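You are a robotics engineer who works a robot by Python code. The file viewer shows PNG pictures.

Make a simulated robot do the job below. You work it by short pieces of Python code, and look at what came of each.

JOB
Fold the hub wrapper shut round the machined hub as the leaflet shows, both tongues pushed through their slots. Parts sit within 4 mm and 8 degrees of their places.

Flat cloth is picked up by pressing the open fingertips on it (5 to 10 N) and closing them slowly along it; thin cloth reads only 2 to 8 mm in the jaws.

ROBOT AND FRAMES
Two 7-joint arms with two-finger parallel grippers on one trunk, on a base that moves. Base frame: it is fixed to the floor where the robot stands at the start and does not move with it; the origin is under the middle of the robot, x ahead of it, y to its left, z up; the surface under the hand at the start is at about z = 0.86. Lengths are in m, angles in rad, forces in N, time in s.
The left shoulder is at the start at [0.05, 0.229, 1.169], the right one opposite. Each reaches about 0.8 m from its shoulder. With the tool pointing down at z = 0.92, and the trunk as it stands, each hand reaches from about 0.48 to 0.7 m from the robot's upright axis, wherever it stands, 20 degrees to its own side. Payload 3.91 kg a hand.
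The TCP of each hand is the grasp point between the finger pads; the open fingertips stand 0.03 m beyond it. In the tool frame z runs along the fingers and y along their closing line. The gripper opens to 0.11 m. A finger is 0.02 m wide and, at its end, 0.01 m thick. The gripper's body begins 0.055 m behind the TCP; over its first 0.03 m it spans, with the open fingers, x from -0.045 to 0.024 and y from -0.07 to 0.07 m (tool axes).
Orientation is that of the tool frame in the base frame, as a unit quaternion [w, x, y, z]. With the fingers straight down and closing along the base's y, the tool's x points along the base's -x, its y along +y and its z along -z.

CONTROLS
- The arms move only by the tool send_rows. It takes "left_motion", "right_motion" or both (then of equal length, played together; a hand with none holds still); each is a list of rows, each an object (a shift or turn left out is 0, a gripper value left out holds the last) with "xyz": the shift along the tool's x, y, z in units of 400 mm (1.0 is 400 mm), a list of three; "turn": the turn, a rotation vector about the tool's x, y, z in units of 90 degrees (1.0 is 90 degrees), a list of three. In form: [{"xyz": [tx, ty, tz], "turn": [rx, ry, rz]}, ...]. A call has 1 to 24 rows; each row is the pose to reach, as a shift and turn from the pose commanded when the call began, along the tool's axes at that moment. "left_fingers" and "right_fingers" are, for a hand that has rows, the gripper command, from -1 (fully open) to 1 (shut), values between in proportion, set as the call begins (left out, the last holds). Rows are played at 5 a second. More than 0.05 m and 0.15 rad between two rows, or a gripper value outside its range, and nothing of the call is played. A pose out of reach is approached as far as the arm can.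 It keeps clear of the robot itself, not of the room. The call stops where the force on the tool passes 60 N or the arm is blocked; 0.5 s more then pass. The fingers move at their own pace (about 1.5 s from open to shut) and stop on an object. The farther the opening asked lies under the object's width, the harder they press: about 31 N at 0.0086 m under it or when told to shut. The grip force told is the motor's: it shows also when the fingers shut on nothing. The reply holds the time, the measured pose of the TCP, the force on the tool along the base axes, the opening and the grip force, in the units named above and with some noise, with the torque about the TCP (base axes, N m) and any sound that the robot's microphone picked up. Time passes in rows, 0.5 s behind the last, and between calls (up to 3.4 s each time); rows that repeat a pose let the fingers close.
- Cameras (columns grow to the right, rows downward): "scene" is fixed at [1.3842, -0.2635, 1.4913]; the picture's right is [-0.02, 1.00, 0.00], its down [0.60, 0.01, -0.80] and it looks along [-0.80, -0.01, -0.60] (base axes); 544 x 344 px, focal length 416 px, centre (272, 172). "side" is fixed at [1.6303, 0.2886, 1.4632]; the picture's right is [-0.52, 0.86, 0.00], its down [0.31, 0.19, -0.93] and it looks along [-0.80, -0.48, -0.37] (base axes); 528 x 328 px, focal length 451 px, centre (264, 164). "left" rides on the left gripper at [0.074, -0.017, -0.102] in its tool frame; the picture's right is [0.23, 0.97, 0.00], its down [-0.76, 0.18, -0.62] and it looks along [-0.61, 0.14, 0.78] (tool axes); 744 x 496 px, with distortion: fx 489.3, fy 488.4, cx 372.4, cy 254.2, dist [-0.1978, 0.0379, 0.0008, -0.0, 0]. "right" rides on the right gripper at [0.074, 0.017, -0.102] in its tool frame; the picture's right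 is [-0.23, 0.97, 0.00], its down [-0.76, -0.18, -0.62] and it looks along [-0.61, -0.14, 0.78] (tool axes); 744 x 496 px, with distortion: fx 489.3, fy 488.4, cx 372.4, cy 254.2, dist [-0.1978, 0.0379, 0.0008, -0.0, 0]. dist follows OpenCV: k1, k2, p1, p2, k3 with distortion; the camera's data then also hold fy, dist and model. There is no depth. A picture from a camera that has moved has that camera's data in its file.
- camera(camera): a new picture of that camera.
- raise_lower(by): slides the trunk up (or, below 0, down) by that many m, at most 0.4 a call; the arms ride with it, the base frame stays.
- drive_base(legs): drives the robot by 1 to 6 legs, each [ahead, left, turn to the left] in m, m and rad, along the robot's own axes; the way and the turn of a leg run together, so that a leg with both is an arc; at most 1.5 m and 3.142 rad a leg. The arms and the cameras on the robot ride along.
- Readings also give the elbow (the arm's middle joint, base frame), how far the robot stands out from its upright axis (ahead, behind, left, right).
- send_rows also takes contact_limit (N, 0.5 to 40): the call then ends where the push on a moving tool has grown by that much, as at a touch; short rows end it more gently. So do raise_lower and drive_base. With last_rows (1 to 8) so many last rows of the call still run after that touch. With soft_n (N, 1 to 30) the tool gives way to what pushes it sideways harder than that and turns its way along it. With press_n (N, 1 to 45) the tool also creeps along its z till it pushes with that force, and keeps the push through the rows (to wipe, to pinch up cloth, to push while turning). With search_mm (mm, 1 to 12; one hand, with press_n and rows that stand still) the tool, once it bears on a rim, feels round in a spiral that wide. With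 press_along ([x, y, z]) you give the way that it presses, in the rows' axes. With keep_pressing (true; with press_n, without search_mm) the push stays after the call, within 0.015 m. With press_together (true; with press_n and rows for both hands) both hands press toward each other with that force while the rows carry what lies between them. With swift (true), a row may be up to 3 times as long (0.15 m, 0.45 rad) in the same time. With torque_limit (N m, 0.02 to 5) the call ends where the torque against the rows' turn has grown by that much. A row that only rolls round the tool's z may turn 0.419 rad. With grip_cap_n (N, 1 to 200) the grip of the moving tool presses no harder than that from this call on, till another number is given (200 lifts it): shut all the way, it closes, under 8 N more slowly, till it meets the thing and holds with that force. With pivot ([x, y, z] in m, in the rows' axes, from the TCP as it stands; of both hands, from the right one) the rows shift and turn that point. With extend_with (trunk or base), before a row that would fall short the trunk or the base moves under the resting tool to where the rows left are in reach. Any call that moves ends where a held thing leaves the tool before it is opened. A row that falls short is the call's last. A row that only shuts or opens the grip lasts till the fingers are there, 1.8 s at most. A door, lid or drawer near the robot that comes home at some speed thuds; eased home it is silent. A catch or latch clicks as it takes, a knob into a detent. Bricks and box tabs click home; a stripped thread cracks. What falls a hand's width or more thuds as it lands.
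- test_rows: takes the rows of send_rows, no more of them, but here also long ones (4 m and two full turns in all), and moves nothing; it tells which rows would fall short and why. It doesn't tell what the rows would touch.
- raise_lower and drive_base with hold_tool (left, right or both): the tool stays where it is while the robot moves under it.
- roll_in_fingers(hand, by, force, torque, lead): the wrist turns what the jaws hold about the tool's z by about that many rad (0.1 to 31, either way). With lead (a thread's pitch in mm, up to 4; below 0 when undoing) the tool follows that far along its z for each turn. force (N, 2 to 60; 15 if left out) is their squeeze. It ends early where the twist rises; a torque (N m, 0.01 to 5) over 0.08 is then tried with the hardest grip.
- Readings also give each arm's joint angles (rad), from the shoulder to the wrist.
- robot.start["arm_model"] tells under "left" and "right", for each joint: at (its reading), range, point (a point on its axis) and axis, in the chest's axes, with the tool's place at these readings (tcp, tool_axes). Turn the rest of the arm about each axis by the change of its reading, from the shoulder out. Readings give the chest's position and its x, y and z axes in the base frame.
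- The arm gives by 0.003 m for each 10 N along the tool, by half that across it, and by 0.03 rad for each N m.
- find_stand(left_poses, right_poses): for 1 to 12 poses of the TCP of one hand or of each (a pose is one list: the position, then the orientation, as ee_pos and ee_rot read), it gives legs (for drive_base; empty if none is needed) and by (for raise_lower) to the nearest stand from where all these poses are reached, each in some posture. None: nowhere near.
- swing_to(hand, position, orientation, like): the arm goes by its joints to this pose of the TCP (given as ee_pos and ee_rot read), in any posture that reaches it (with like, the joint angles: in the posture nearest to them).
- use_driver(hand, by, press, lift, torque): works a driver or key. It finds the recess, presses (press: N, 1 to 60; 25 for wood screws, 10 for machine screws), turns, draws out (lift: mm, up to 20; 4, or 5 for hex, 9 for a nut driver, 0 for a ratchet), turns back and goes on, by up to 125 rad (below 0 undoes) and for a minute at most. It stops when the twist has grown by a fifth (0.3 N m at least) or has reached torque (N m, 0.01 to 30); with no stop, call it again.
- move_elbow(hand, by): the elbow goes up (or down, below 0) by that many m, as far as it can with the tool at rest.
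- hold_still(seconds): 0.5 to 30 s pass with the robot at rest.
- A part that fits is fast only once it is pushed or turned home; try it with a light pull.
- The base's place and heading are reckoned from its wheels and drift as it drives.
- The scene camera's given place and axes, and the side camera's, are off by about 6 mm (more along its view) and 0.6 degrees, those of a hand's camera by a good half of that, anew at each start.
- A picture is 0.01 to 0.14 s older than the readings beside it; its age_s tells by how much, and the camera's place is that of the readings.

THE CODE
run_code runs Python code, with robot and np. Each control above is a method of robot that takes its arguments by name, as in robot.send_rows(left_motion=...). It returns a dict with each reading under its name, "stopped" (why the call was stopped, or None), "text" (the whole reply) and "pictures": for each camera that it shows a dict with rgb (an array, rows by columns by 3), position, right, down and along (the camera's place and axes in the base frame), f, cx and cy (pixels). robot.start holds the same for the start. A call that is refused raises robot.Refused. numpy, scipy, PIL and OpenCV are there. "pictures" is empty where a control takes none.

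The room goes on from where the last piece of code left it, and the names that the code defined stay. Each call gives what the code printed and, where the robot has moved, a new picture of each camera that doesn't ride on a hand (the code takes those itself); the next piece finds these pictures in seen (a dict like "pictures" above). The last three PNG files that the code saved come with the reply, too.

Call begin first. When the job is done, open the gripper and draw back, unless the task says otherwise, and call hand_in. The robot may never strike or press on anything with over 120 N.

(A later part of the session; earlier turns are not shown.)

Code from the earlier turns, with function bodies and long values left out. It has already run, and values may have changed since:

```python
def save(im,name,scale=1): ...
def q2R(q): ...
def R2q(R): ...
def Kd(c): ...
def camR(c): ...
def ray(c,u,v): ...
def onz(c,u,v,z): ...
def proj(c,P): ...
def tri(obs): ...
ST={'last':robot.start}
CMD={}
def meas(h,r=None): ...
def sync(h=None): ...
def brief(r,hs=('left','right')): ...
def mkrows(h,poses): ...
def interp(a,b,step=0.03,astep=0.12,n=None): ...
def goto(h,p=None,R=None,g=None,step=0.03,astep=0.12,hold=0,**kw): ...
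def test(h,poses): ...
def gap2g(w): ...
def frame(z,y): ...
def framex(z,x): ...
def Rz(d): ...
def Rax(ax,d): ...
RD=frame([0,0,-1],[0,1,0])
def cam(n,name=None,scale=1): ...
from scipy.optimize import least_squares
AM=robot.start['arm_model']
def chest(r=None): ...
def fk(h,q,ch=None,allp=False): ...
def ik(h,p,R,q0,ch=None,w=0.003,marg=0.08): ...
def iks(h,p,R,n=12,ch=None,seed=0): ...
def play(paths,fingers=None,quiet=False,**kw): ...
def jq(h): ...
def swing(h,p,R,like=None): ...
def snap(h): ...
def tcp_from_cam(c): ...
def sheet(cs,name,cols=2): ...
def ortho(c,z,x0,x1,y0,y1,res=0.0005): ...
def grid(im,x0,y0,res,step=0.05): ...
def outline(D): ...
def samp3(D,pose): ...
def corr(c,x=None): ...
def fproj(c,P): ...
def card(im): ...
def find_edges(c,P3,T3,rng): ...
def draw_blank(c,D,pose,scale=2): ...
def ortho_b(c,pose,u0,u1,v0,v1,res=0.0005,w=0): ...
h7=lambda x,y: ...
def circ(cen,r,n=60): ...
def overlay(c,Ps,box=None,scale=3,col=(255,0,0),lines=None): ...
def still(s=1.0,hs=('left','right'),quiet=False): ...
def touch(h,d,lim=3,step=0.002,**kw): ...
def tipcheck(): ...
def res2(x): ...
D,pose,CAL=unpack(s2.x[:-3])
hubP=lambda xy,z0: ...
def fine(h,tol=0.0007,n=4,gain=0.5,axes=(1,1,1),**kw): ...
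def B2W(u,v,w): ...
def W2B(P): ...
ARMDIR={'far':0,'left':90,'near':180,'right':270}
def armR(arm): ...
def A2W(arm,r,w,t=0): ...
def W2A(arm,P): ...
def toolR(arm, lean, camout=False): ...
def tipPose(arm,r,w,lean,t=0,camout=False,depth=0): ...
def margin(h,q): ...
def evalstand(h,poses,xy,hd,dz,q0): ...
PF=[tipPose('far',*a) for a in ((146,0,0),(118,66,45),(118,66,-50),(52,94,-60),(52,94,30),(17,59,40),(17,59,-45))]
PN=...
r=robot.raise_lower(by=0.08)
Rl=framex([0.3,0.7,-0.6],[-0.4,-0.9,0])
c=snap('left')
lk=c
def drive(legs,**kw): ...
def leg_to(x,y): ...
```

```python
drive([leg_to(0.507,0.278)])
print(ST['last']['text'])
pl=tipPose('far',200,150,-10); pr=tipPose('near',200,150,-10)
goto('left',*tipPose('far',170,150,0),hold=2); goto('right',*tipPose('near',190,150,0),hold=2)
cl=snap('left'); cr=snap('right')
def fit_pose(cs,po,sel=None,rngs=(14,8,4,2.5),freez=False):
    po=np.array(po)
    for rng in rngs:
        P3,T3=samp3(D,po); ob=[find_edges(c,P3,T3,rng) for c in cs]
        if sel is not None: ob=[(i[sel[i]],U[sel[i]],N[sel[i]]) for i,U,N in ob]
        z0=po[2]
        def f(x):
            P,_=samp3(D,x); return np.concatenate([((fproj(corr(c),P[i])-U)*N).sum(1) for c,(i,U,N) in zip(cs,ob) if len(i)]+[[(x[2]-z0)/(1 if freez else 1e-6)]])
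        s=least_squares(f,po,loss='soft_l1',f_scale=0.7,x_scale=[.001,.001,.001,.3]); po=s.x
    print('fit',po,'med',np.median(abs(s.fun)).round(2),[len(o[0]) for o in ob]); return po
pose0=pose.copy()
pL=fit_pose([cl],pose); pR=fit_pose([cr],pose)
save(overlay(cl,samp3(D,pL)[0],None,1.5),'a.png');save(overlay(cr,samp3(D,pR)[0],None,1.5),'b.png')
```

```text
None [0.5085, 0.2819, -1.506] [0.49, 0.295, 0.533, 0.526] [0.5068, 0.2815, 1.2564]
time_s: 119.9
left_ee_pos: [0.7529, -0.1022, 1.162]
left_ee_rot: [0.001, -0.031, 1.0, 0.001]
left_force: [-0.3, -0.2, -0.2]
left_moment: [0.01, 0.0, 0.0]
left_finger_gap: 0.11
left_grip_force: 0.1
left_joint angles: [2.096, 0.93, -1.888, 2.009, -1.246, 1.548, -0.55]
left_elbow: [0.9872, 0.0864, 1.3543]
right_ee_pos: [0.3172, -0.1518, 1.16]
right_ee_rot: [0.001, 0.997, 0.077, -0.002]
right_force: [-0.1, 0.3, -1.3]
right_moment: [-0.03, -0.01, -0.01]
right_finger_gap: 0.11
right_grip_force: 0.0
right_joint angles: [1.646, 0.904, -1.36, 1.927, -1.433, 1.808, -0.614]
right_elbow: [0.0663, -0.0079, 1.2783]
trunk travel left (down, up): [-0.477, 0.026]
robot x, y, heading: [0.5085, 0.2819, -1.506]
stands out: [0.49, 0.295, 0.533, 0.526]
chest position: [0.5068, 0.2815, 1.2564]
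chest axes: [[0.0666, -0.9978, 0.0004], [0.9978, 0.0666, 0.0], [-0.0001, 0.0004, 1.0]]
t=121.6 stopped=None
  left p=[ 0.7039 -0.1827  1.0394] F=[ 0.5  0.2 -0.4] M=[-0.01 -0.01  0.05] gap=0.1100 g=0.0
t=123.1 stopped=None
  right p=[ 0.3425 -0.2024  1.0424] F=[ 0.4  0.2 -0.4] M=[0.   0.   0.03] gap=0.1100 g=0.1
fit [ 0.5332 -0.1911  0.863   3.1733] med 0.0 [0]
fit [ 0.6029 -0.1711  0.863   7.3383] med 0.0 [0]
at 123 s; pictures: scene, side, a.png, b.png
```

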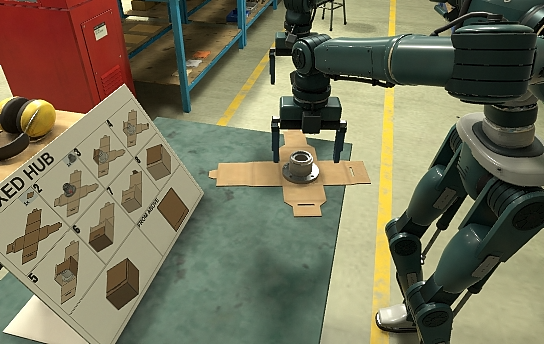

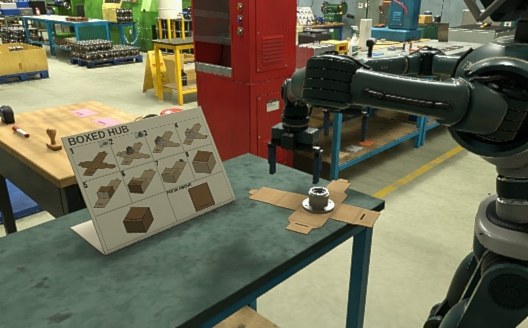

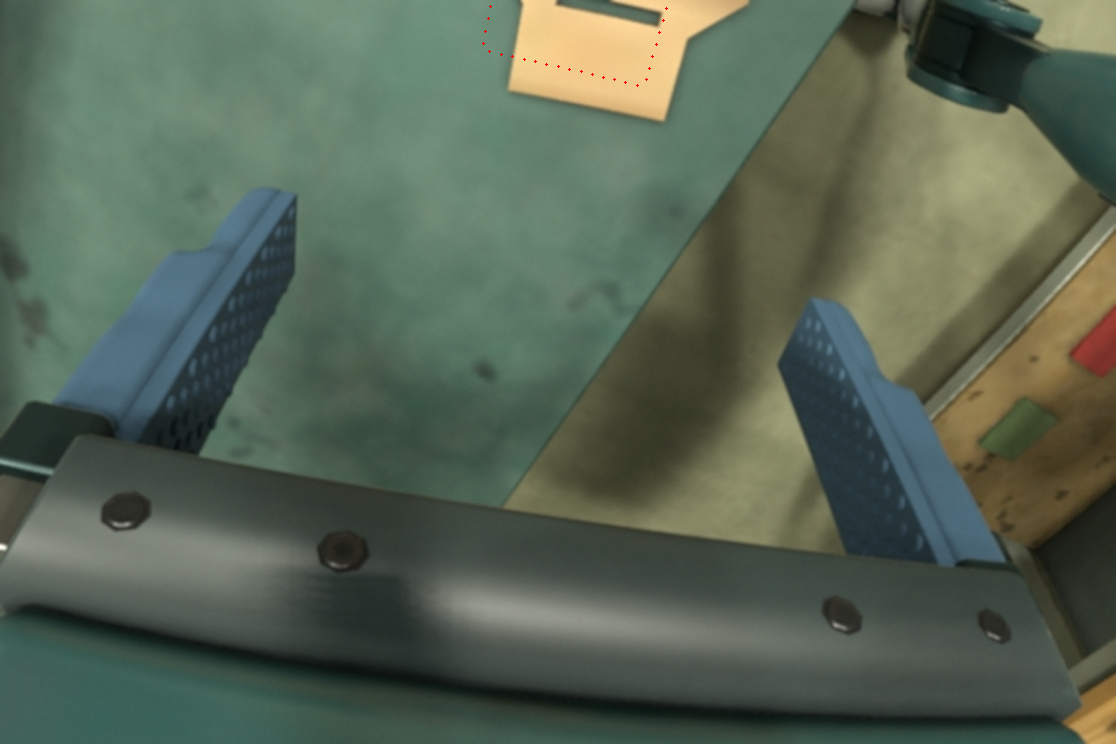

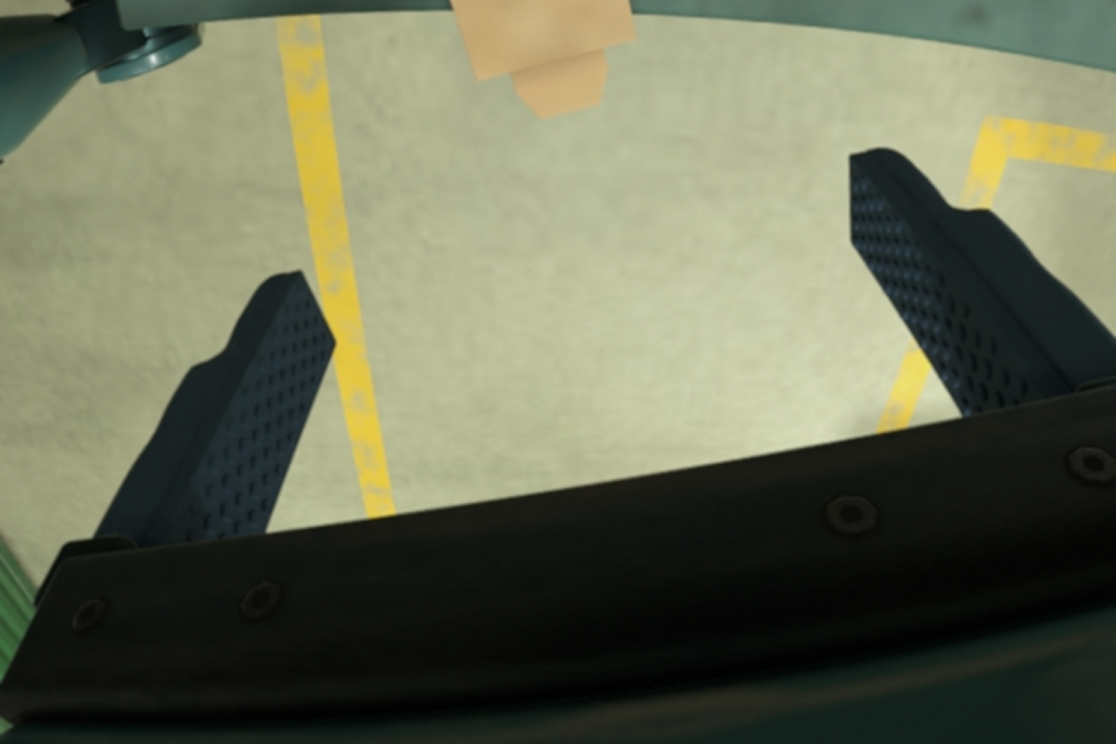

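```python
goto('right',*tipPose('near',220,170,-20))
goto('left',*tipPose('far',70,170,-30),hold=2); cl=snap('left')
goto('left',*tipPose('far',200,170,-20))
goto('right',*tipPose('near',70,170,-30),hold=2); cr=snap('right')
goto('right',*tipPose('near',220,170,-20))
g=pose0+[0.014,0.006,0,0]
pL=fit_pose([cl],g); pR=fit_pose([cr],g)
save(overlay(cl,samp3(D,pL)[0],None,1.5),'a.png');save(overlay(cr,samp3(D,pR)[0],None,1.5),'b.png')
```

```text
t=124.1 stopped=None
  right p=[ 0.3027 -0.2058  1.0599] F=[-0.3 -0.1  0.9] M=[-0.03 -0.01  0.04] gap=0.1100 g=0.0
t=125.7 stopped=None
  left p=[ 0.617  -0.1877  1.056 ] F=[ 0.8 -0.1  0. ] M=[-0.01 -0.01 -0.01] gap=0.1100 g=0.0
t=127.2 stopped=None
  left p=[ 0.7439 -0.1804  1.0586] F=[-0.6  0.5 -0.1] M=[-0.01 -0.02 -0.04] gap=0.1100 g=0.1
t=128.8 stopped=None
  right p=[ 0.4485 -0.1975  1.0585] F=[0.7 0.5 0.8] M=[ 0.01  0.   -0.01] gap=0.1100 g=0.0
t=130.2 stopped=None
  right p=[ 0.3022 -0.2056  1.0595] F=[-0.2  0.4 -0.2] M=[-0.03  0.03 -0.02] gap=0.1100 g=0.0
fit [ 0.5462 -0.182   0.863   4.7314] med 0.38 [202]
fit [ 0.548  -0.1801  0.863   4.8059] med 0.36 [180]
at 130 s; pictures: scene, side, a.png, b.png
```

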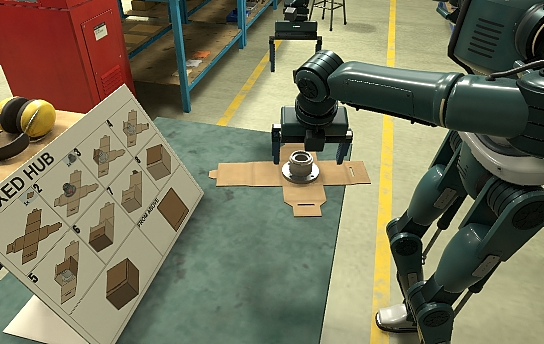

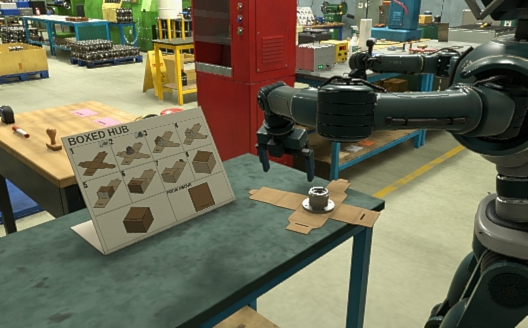

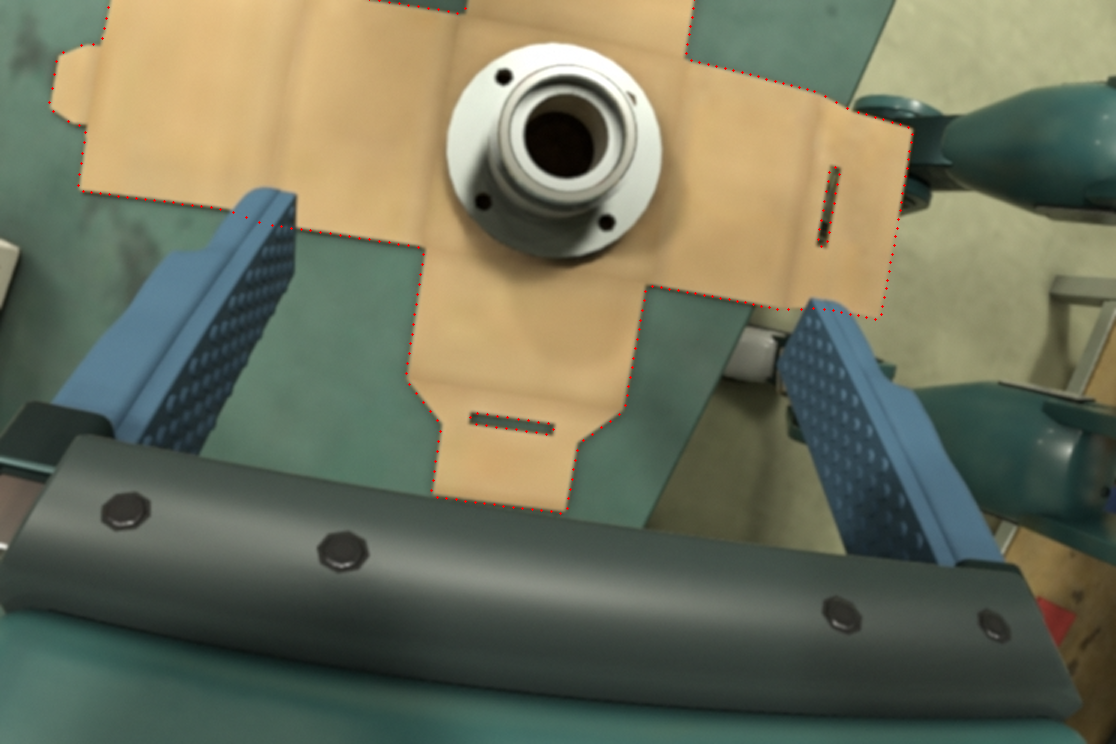

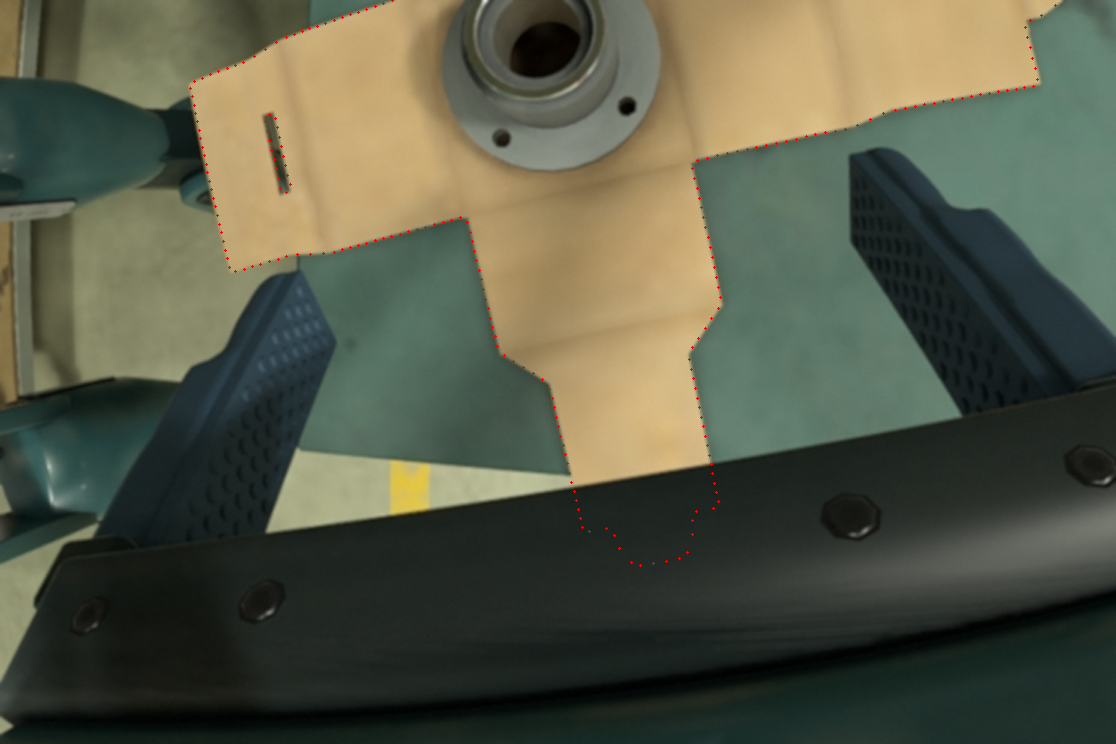

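```python
PH={'left':pL.copy(),'right':pR.copy()}
def use(h):
    global pose; pose=PH[h]
FIX={'R':np.eye(3),'t':np.zeros(3)}
def setfix(pold,pnew):
    R=Rz(pnew[3]-pold[3]); t=np.r_[pnew[:2],0]-R@np.r_[pold[:2],0]; FIX['t']=R@FIX['t']+t; FIX['R']=R@FIX['R']
setfix(pose0,(pL+pR)/2)
def snapf(n):
    c=cam(n); c['hand']=n; c['position']=FIX['R']@np.array(c['position'])+FIX['t']
    for k in ('right','down','along'): c[k]=FIX['R']@np.array(c[k])
    return c
# articulated model: hinge radii from the base centre (mm)
G={'far':dict(h=52,L=[59,52.3],hw=50.2,fw=31.7,tap=18.5,slot=(10.6,15.6,18.9)),
   'near':dict(h=52,L=[62.3,89.7,21.2],hw=50.2,fw=31.6,tap=18.2,tw=18.2,tw2=12),
   'left':dict(h=51,L=[66,52.7],hw=52.3,fw=48.2,tap=18.7,slot=(11.6,16.7,19.1)),
   'right':dict(h=51,L=[69.6,90.9,21.2],hw=52.3,fw=48.4,tap=18.4,tw=18.8,tw2=12.4)}
ANG={'far':[0,0],'near':[0,0,0],'left':[0,0],'right':[0,0,0]}
def chain(arm,ang,k,s,n=0):
    g=G[arm]; p=np.array([g['h'],0.]); a=0
    for i in range(k+1):
        a+=np.radians(ang[i]); d=np.array([np.cos(a),np.sin(a)]); p=p+d*(g['L'][i] if i<k else s)
    return p+n*np.array([-d[1],d[0]])
def armpts(arm,ang,step=3,n=0):
    g=G[arm]; polys=[(0,[(0,-g['hw']),(g['L'][0],-g['hw']),(g['L'][0],g['hw']),(0,g['hw']),(0,-g['hw'])]),
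        (1,[(0,-g['hw']),(g['tap'],-g['fw']),(g['L'][1],-g['fw']),(g['L'][1],g['fw']),(g['tap'],g['fw']),(0,g['hw'])])]
    if 'slot' in g: a,b,w=g['slot']; polys.append((1,[(a,-w),(b,-w),(b,w),(a,w),(a,-w)]))
    else: polys.append((2,[(0,-g['tw']),(8,-g['tw']),(g['L'][2],-g['tw2']),(g['L'][2],g['tw2']),(8,g['tw']),(0,g['tw'])]))
    out=[]
    for k,pl in polys:
        for p,q in zip(pl[:-1],pl[1:]):
            p=np.array(p,float);q=np.array(q,float); m=max(1,int(np.linalg.norm(q-p)/step))
            for t in np.arange(m+1)/m:
                s_,t_=p+(q-p)*t; r,w=chain(arm,ang,k,s_,n); out.append(A2W(arm,r,w,t_))
    return np.array(out)
def model(ang=None,arms=None,step=3):
    ang=dict(ANG,**(ang or {})); return np.vstack([armpts(a,ang[a],step) for a in (arms or G)])
def fixedviews(name='s.png',Ps=None):
    a=snapf('scene'); b=snapf('side')
    save(np.hstack([overlay(a,Ps,(200,90,380,230),4),overlay(b,Ps,(240,110,390,250),4)]),name); return a,b
use('left')
goto('left',*tipPose('far',147,60,0),g=gap2g(0.075))
goto('left',*tipPose('far',147,6,0),step=0.015,hold=2); fine('left')
c=snap('left'); save(overlay(c,model(),None,2),'a.png')
```

```text
t=131.5 stopped=None
  left p=[ 0.6931 -0.1712  0.9522] F=[-0.6  0.2 -0.8] M=[-0.02 -0.01  0.  ] gap=0.0749 g=0.0
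t=132.9 stopped=None
  left p=[ 0.6935 -0.1703  0.8967] F=[-0.1  0.2  0.7] M=[0.01 0.01 0.  ] gap=0.0749 g=0.0
  fine left [ 0.692  -0.1698  0.8979] err mm [-0.7  0.1 -0.1] ang [ 0.   -0.11 -0.15]
at 135 s; pictures: scene, side, a.png
```

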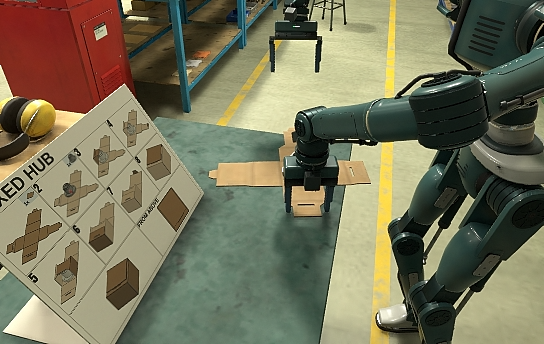

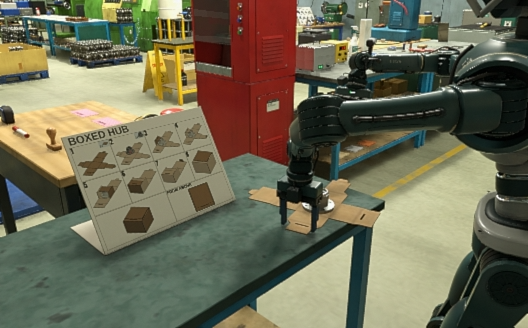

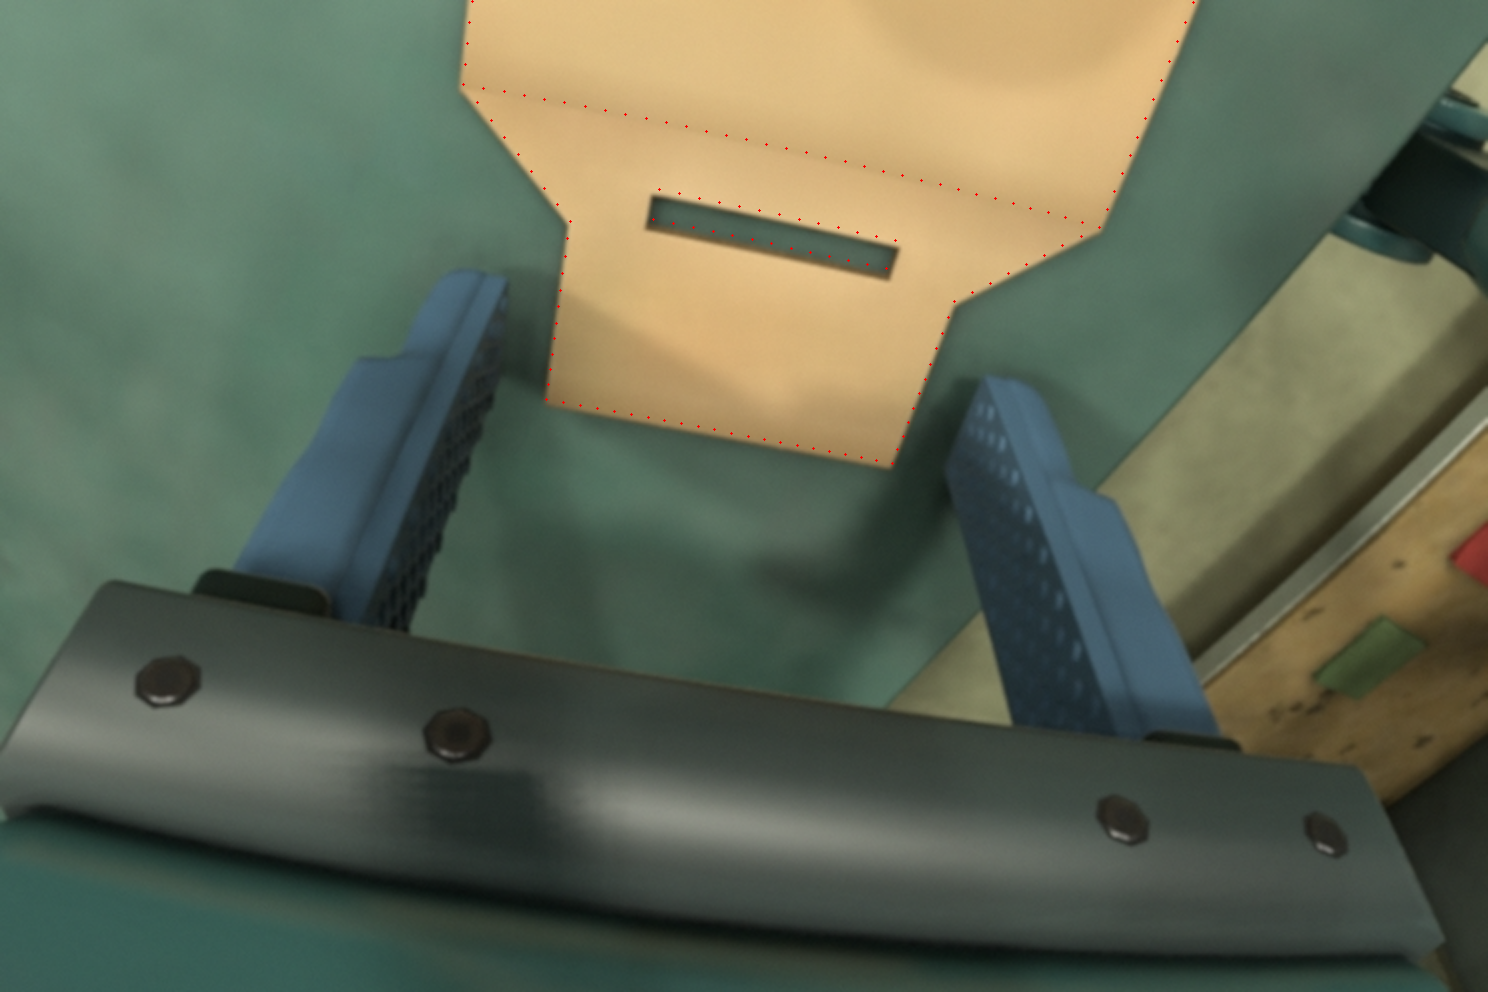

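```python
def settle(h,fz=2.0,d=0.001,n=12,dirn=None):
    dirn=np.array([0,0,-1.]) if dirn is None else np.array(dirn,float)
    for i in range(n):
        r=goto(h,CMD[h][0]+dirn*d,hold=3,quiet=True); F=np.array(r[h+'_force'])
        print('   ',r[h+'_ee_pos'],F,r[h+'_moment'])
        if -F@dirn>fz: break
    return r
goto('left',CMD['left'][0]+[0,0,-0.003],hold=1)
settle('left',2.0)
goto('left',g=gap2g(0.05),hold=10,grip_cap_n=8)
c=snap('left'); save(overlay(c,model(),None,2),'a.png')
```

```text
t=135.2 stopped=None
  left p=[ 0.6922 -0.1705  0.8949] F=[ 0.6 -0.6 -0.2] M=[-0.03  0.    0.02] gap=0.0749 g=0.0
    [0.6919, -0.1706, 0.8934] [-0.8  0.3  0.6] [-0.02, 0.02, -0.01]
    [0.6921, -0.1707, 0.8937] [0.2 0.6 0.4] [0.04, -0.03, -0.02]
    [0.692, -0.1707, 0.8938] [-0.2 -0.5  0.1] [0.04, -0.01, -0.01]
    [0.6906, -0.1683, 0.8912] [-0.7  0.2  0.2] [-0.02, 0.03, 0.04]
    [0.6914, -0.1702, 0.89] [-0.5 -0.2  0.6] [-0.02, -0.01, -0.03]
    [0.6912, -0.1694, 0.8896] [0.9 0.8 2.2] [0.01, -0.02, 0.0]
t=144.0 stopped=None
  left p=[ 0.691  -0.1694  0.8896] F=[0.6 0.7 3. ] M=[0.02 0.02 0.  ] gap=0.0614 g=5.2
at 144 s; pictures: scene, side, a.png
```

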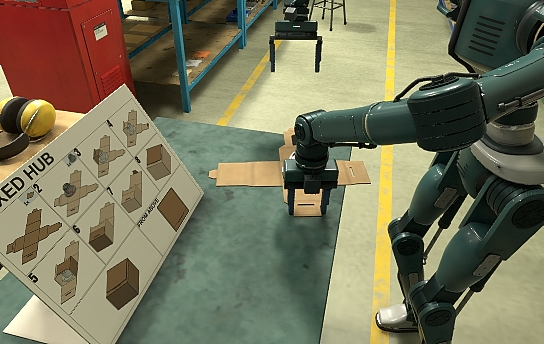

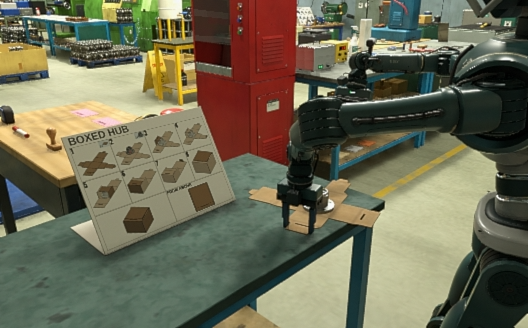

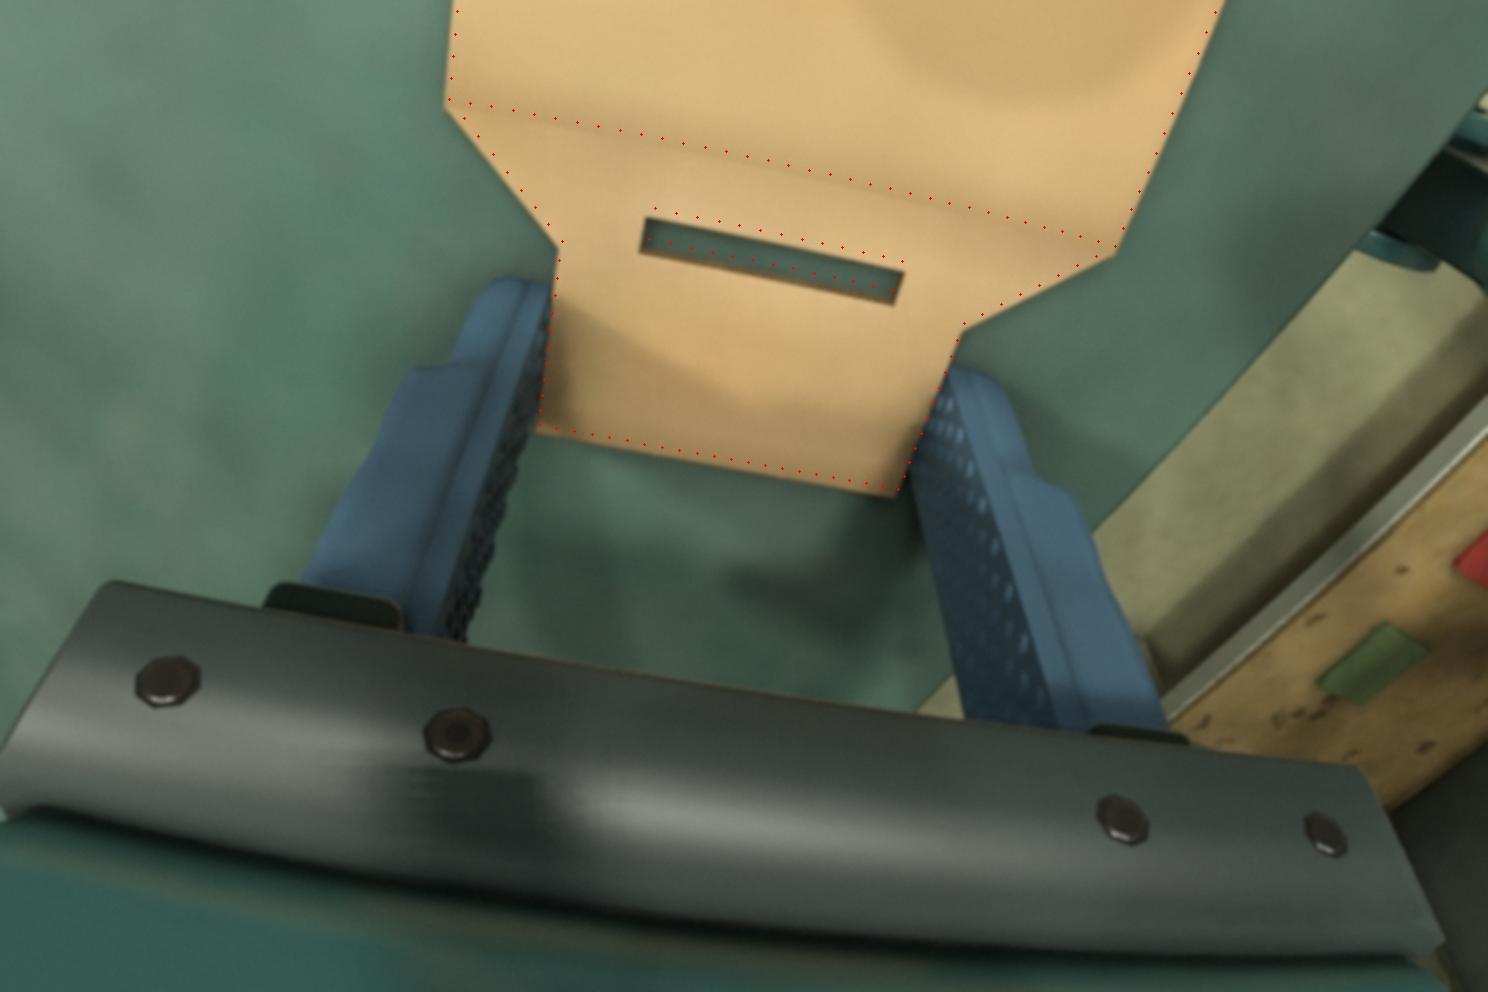

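```python
PH['left'][2]=0.862; use('left')
def panelT(arm,ang,k):
    r,w=chain(arm,ang,k,0); return A2W(arm,r,w), armR(arm)@Rax([0,-1,0],sum(ang[:k+1]))
GR={}
def attach(h,arm,k,ang=None):
    use(h); ang=ANG[arm] if ang is None else ang; o,Rm=panelT(arm,ang,k); p,R=meas(h)
    GR[h]=dict(arm=arm,k=k,p=Rm.T@(p-o),R=Rm.T@R); CMD[h]=(p,R); print('  attach: tip in panel frame (mm)',np.round((GR[h]['p']+GR[h]['R'][:,2]*0.03)*1000,1))
def gpose(h,ang):
    use(h); g=GR[h]; o,Rm=panelT(g['arm'],ang,g['k']); return o+Rm@g['p'],Rm@g['R']
def fold(h,ang,dstep=3,hold=2,**kw):
    arm=GR[h]['arm']; a0=np.array(ANG[arm],float); a1=np.array(ang,float)
    n=int(max(1,np.ceil(max(abs(a1-a0).max(),abs((a1-a0)[:GR[h]['k']+1].sum()))/dstep)))
    path=[gpose(h,a0+(a1-a0)*i/n) for i in range(1,n+1)]; path+=[path[-1]]*hold
    r=play({h:path},**kw)
    if not r.get('bad'): ANG[arm]=list(a1)
    return r
attach('left','far',1)
for a in (8,20,32,45):
    r=fold('left',[a,0],hold=4)
    if r.get('bad') or np.linalg.norm(r['left_force'])>6: break
c=snap('left'); save(overlay(c,model(),None,2),'a.png'); print(jq('left'))
fixedviews('s.png');
```

```text
attach: tip in panel frame (mm) [34.4  0.6 -1.4]
t=145.5 stopped=None
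  left p=[ 0.6869 -0.1692  0.9018] F=[-0.4 -0.1 -0.4] M=[0.06 0.02 0.  ] gap=0.0614 g=5.0
t=147.2 stopped=None
  left p=[ 0.6777 -0.1714  0.9189] F=[-1.3  1.5 -1.8] M=[-0.02  0.06 -0.01] gap=0.0614 g=5.2
t=148.9 stopped=None
  left p=[ 0.6634 -0.1733  0.9353] F=[1. 0. 0.] M=[-0.01 -0.04  0.02] gap=0.0614 g=5.1
t=150.8 stopped=None
  left p=[ 0.6451 -0.1737  0.9465] F=[3.3 0.2 1.7] M=[-0.01 -0.12  0.01] gap=0.0614 g=5.2
[ 1.545 -0.033 -2.185  1.236 -1.611  1.742 -0.283]
at 151 s; pictures: scene, side, a.png, s.png
```

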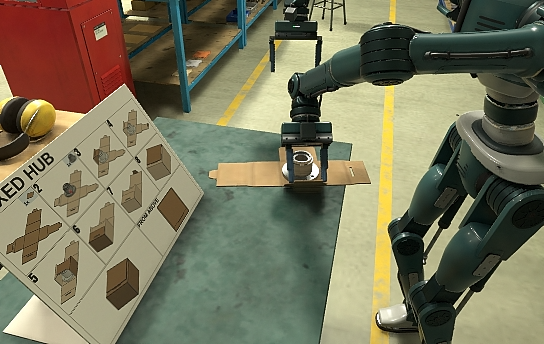

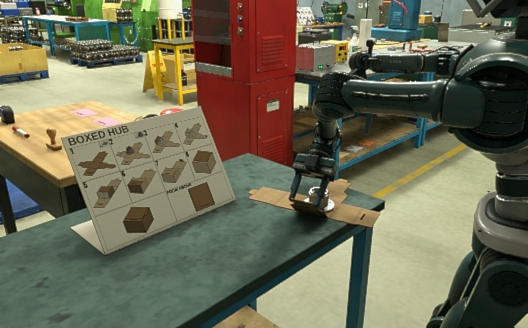

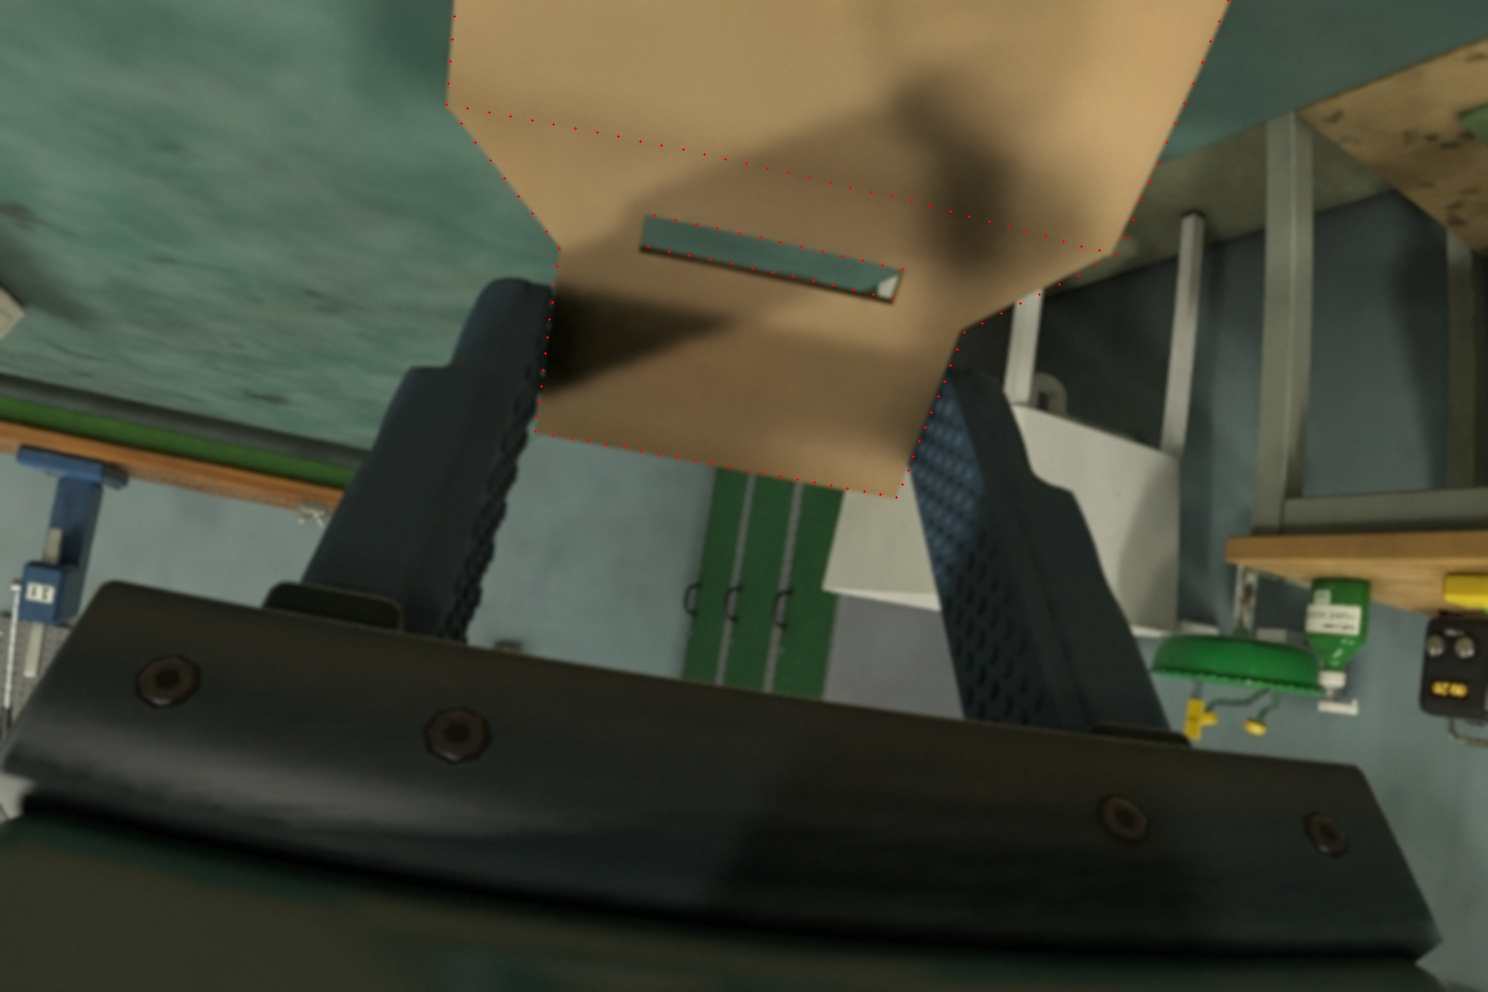

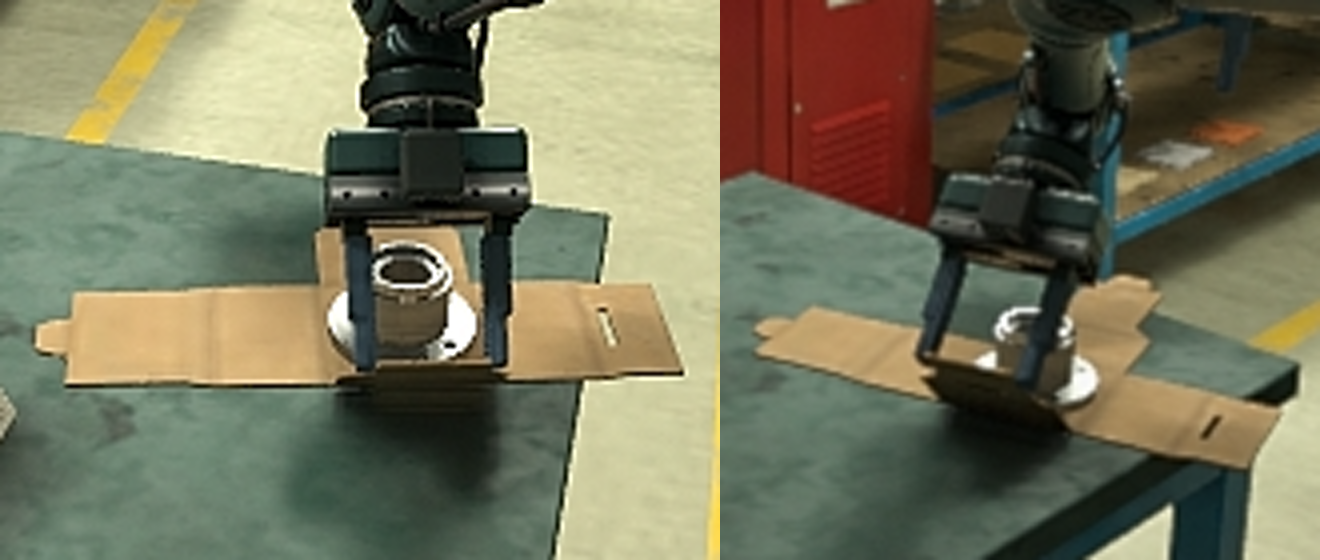

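```python
goto('left',g=gap2g(0.078),hold=5)
c=snap('left'); save(overlay(c,model(),None,1.5),'a.png')
still(3,['left'])
c2=snap('left'); save(overlay(c2,model({'far':[30,0]},['far']),None,1.5),'b.png')
fixedviews('s.png');
```

```text
t=152.6 stopped=None
  left p=[ 0.6444 -0.173   0.9469] F=[ 0.3 -0.3  0.7] M=[0.   0.   0.04] gap=0.0785 g=0.0
t=155.6 stopped=None
  left p=[ 0.6444 -0.173   0.9469] F=[ 0.7 -0.5  0.5] M=[-0.02  0.02  0.02] gap=0.0785 g=0.1
at 156 s; pictures: scene, side, a.png, b.png, s.png
```

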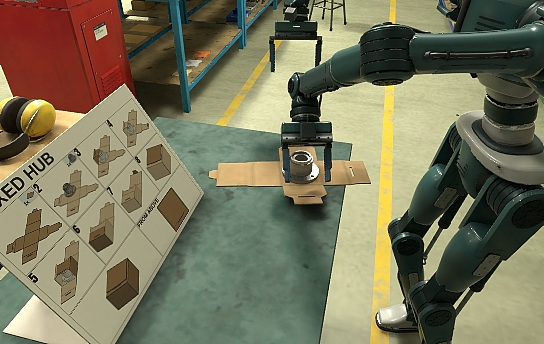

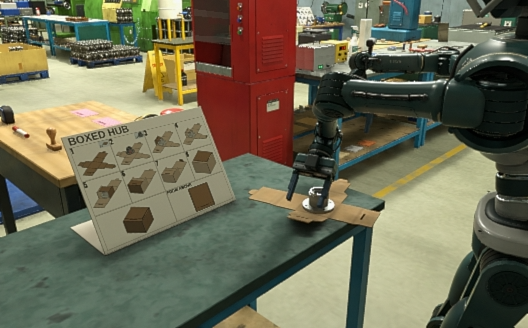

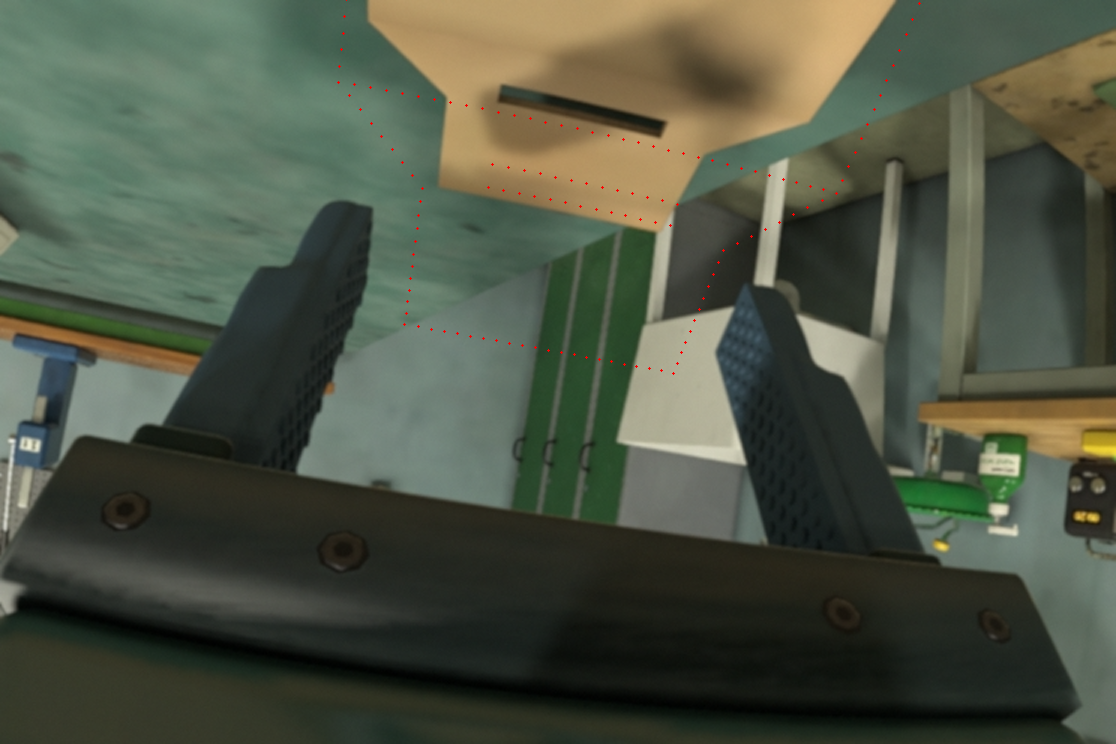

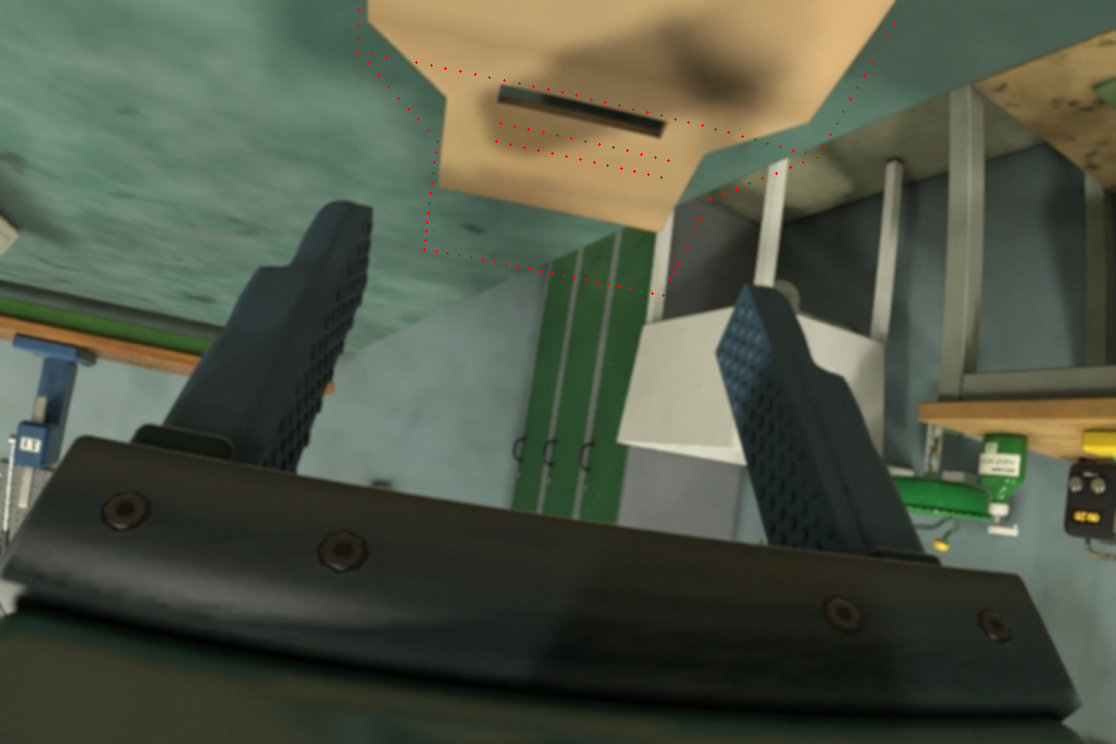

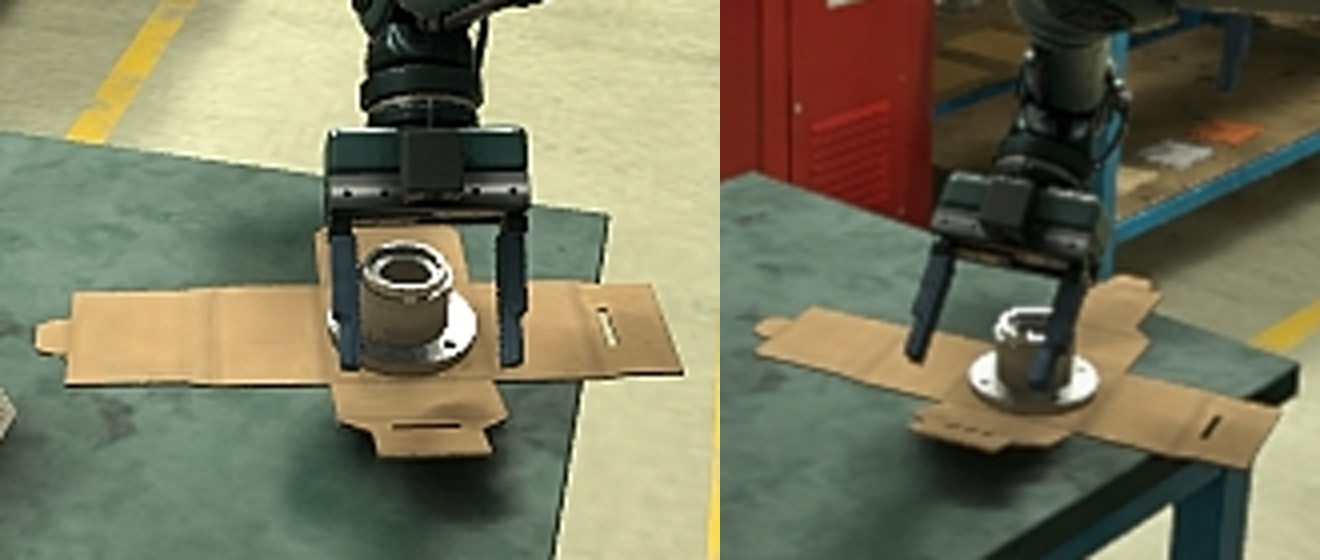

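```python
def PT(arm,k,s,t,ang=None,n=0):
    r,w=chain(arm,ANG[arm] if ang is None else ang,k,s,n); return A2W(arm,r,w,t)
def fitang(arm,obs,free=None,shift=False,a0=None,setit=True):
    # obs: (cam,k,s,t,u,v)
    a0=np.array(ANG[arm] if a0 is None else a0,float); free=list(range(len(a0))) if free is None else free
    def mk(x): a=a0.copy(); a[free]=x[:len(free)]; return a,(x[len(free):] if shift else np.zeros(3))
    def f(x):
        a,d=mk(x); o=[]
        for c,k,s_,t_,u,v in obs:
            if c['hand'] in PH: use(c['hand'])
            o.append(fproj(corr(c),PT(arm,k,s_,t_,a)+armR(arm)@d/1000)[0]-[u,v])
        return np.r_[np.concatenate(o),d*1.5]
    s=least_squares(f,np.r_[a0[free],np.zeros(3 if shift else 0)]); a,d=mk(s.x)
    print('angles',arm,np.round(a,1),'shift',np.round(d,1),'res',np.round(s.fun[:-3],1))
    if setit: ANG[arm]=list(a)
    return a
k=1/1.5
fitang('far',[(c2,0,59,-50.2,368*k,21*k),(c2,0,59,50.2,809*k,121*k),(c2,1,52.3,-31.7,440*k,186*k),(c2,1,52.3,31.7,656*k,232*k),(c2,1,18.5,-31.7,446*k,98*k),(c2,1,18.5,31.7,705*k,154*k)],shift=True,a0=[17,0])
def approach_pose(h,arm,k,s,lean,depth,back=0,t=0):
    use(h); r,w=chain(arm,ANG[arm],k,s); return tipPose(arm,r,w,lean,t=t,depth=depth-back)
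```

```text
angles far [18.5 -0.4] shift [ 0.2 -0.4  0.1] res [ 0.5 -0.3 -0.9  1.  -1.9  0.   2.9 -0.1  0.4 -0.6 -0.5  0.1]
at 156 s; pictures: none, as the robot has not moved
```

```python
use('left')
goto('left',*tipPose('far',150,75,0))
goto('left',*tipPose('far',160,55,-60)); print(jq('left'))
goto('left',*approach_pose('left','far',1,36,-60,9),step=0.01,hold=2); fine('left')
c=snap('left'); save(overlay(c,model(),None,2),'a.png'); fixedviews('s.png');
```

```text
t=157.5 stopped=None
  left p=[ 0.6964 -0.1698  0.967 ] F=[ 0.   0.3 -0.7] M=[ 0.02  0.   -0.01] gap=0.0785 g=0.1
t=159.6 stopped=None
  left p=[ 0.7326 -0.1675  0.9299] F=[ 0.3  0.2 -1. ] M=[ 0.01 -0.02  0.01] gap=0.0785 g=0.0
[ 0.972  0.96  -1.464  1.412 -0.641  0.93  -1.744]
t=160.9 stopped=None
  left p=[ 0.7064 -0.1693  0.9005] F=[ 0.9  0.2 -0.9] M=[-0.01  0.   -0.01] gap=0.0785 g=0.1
  fine left [ 0.7057 -0.1694  0.9016] err mm [-0.3 -0.6  0.1] ang [ 0.  -0.2  0.3]
at 163 s; pictures: scene, side, a.png, s.png
```

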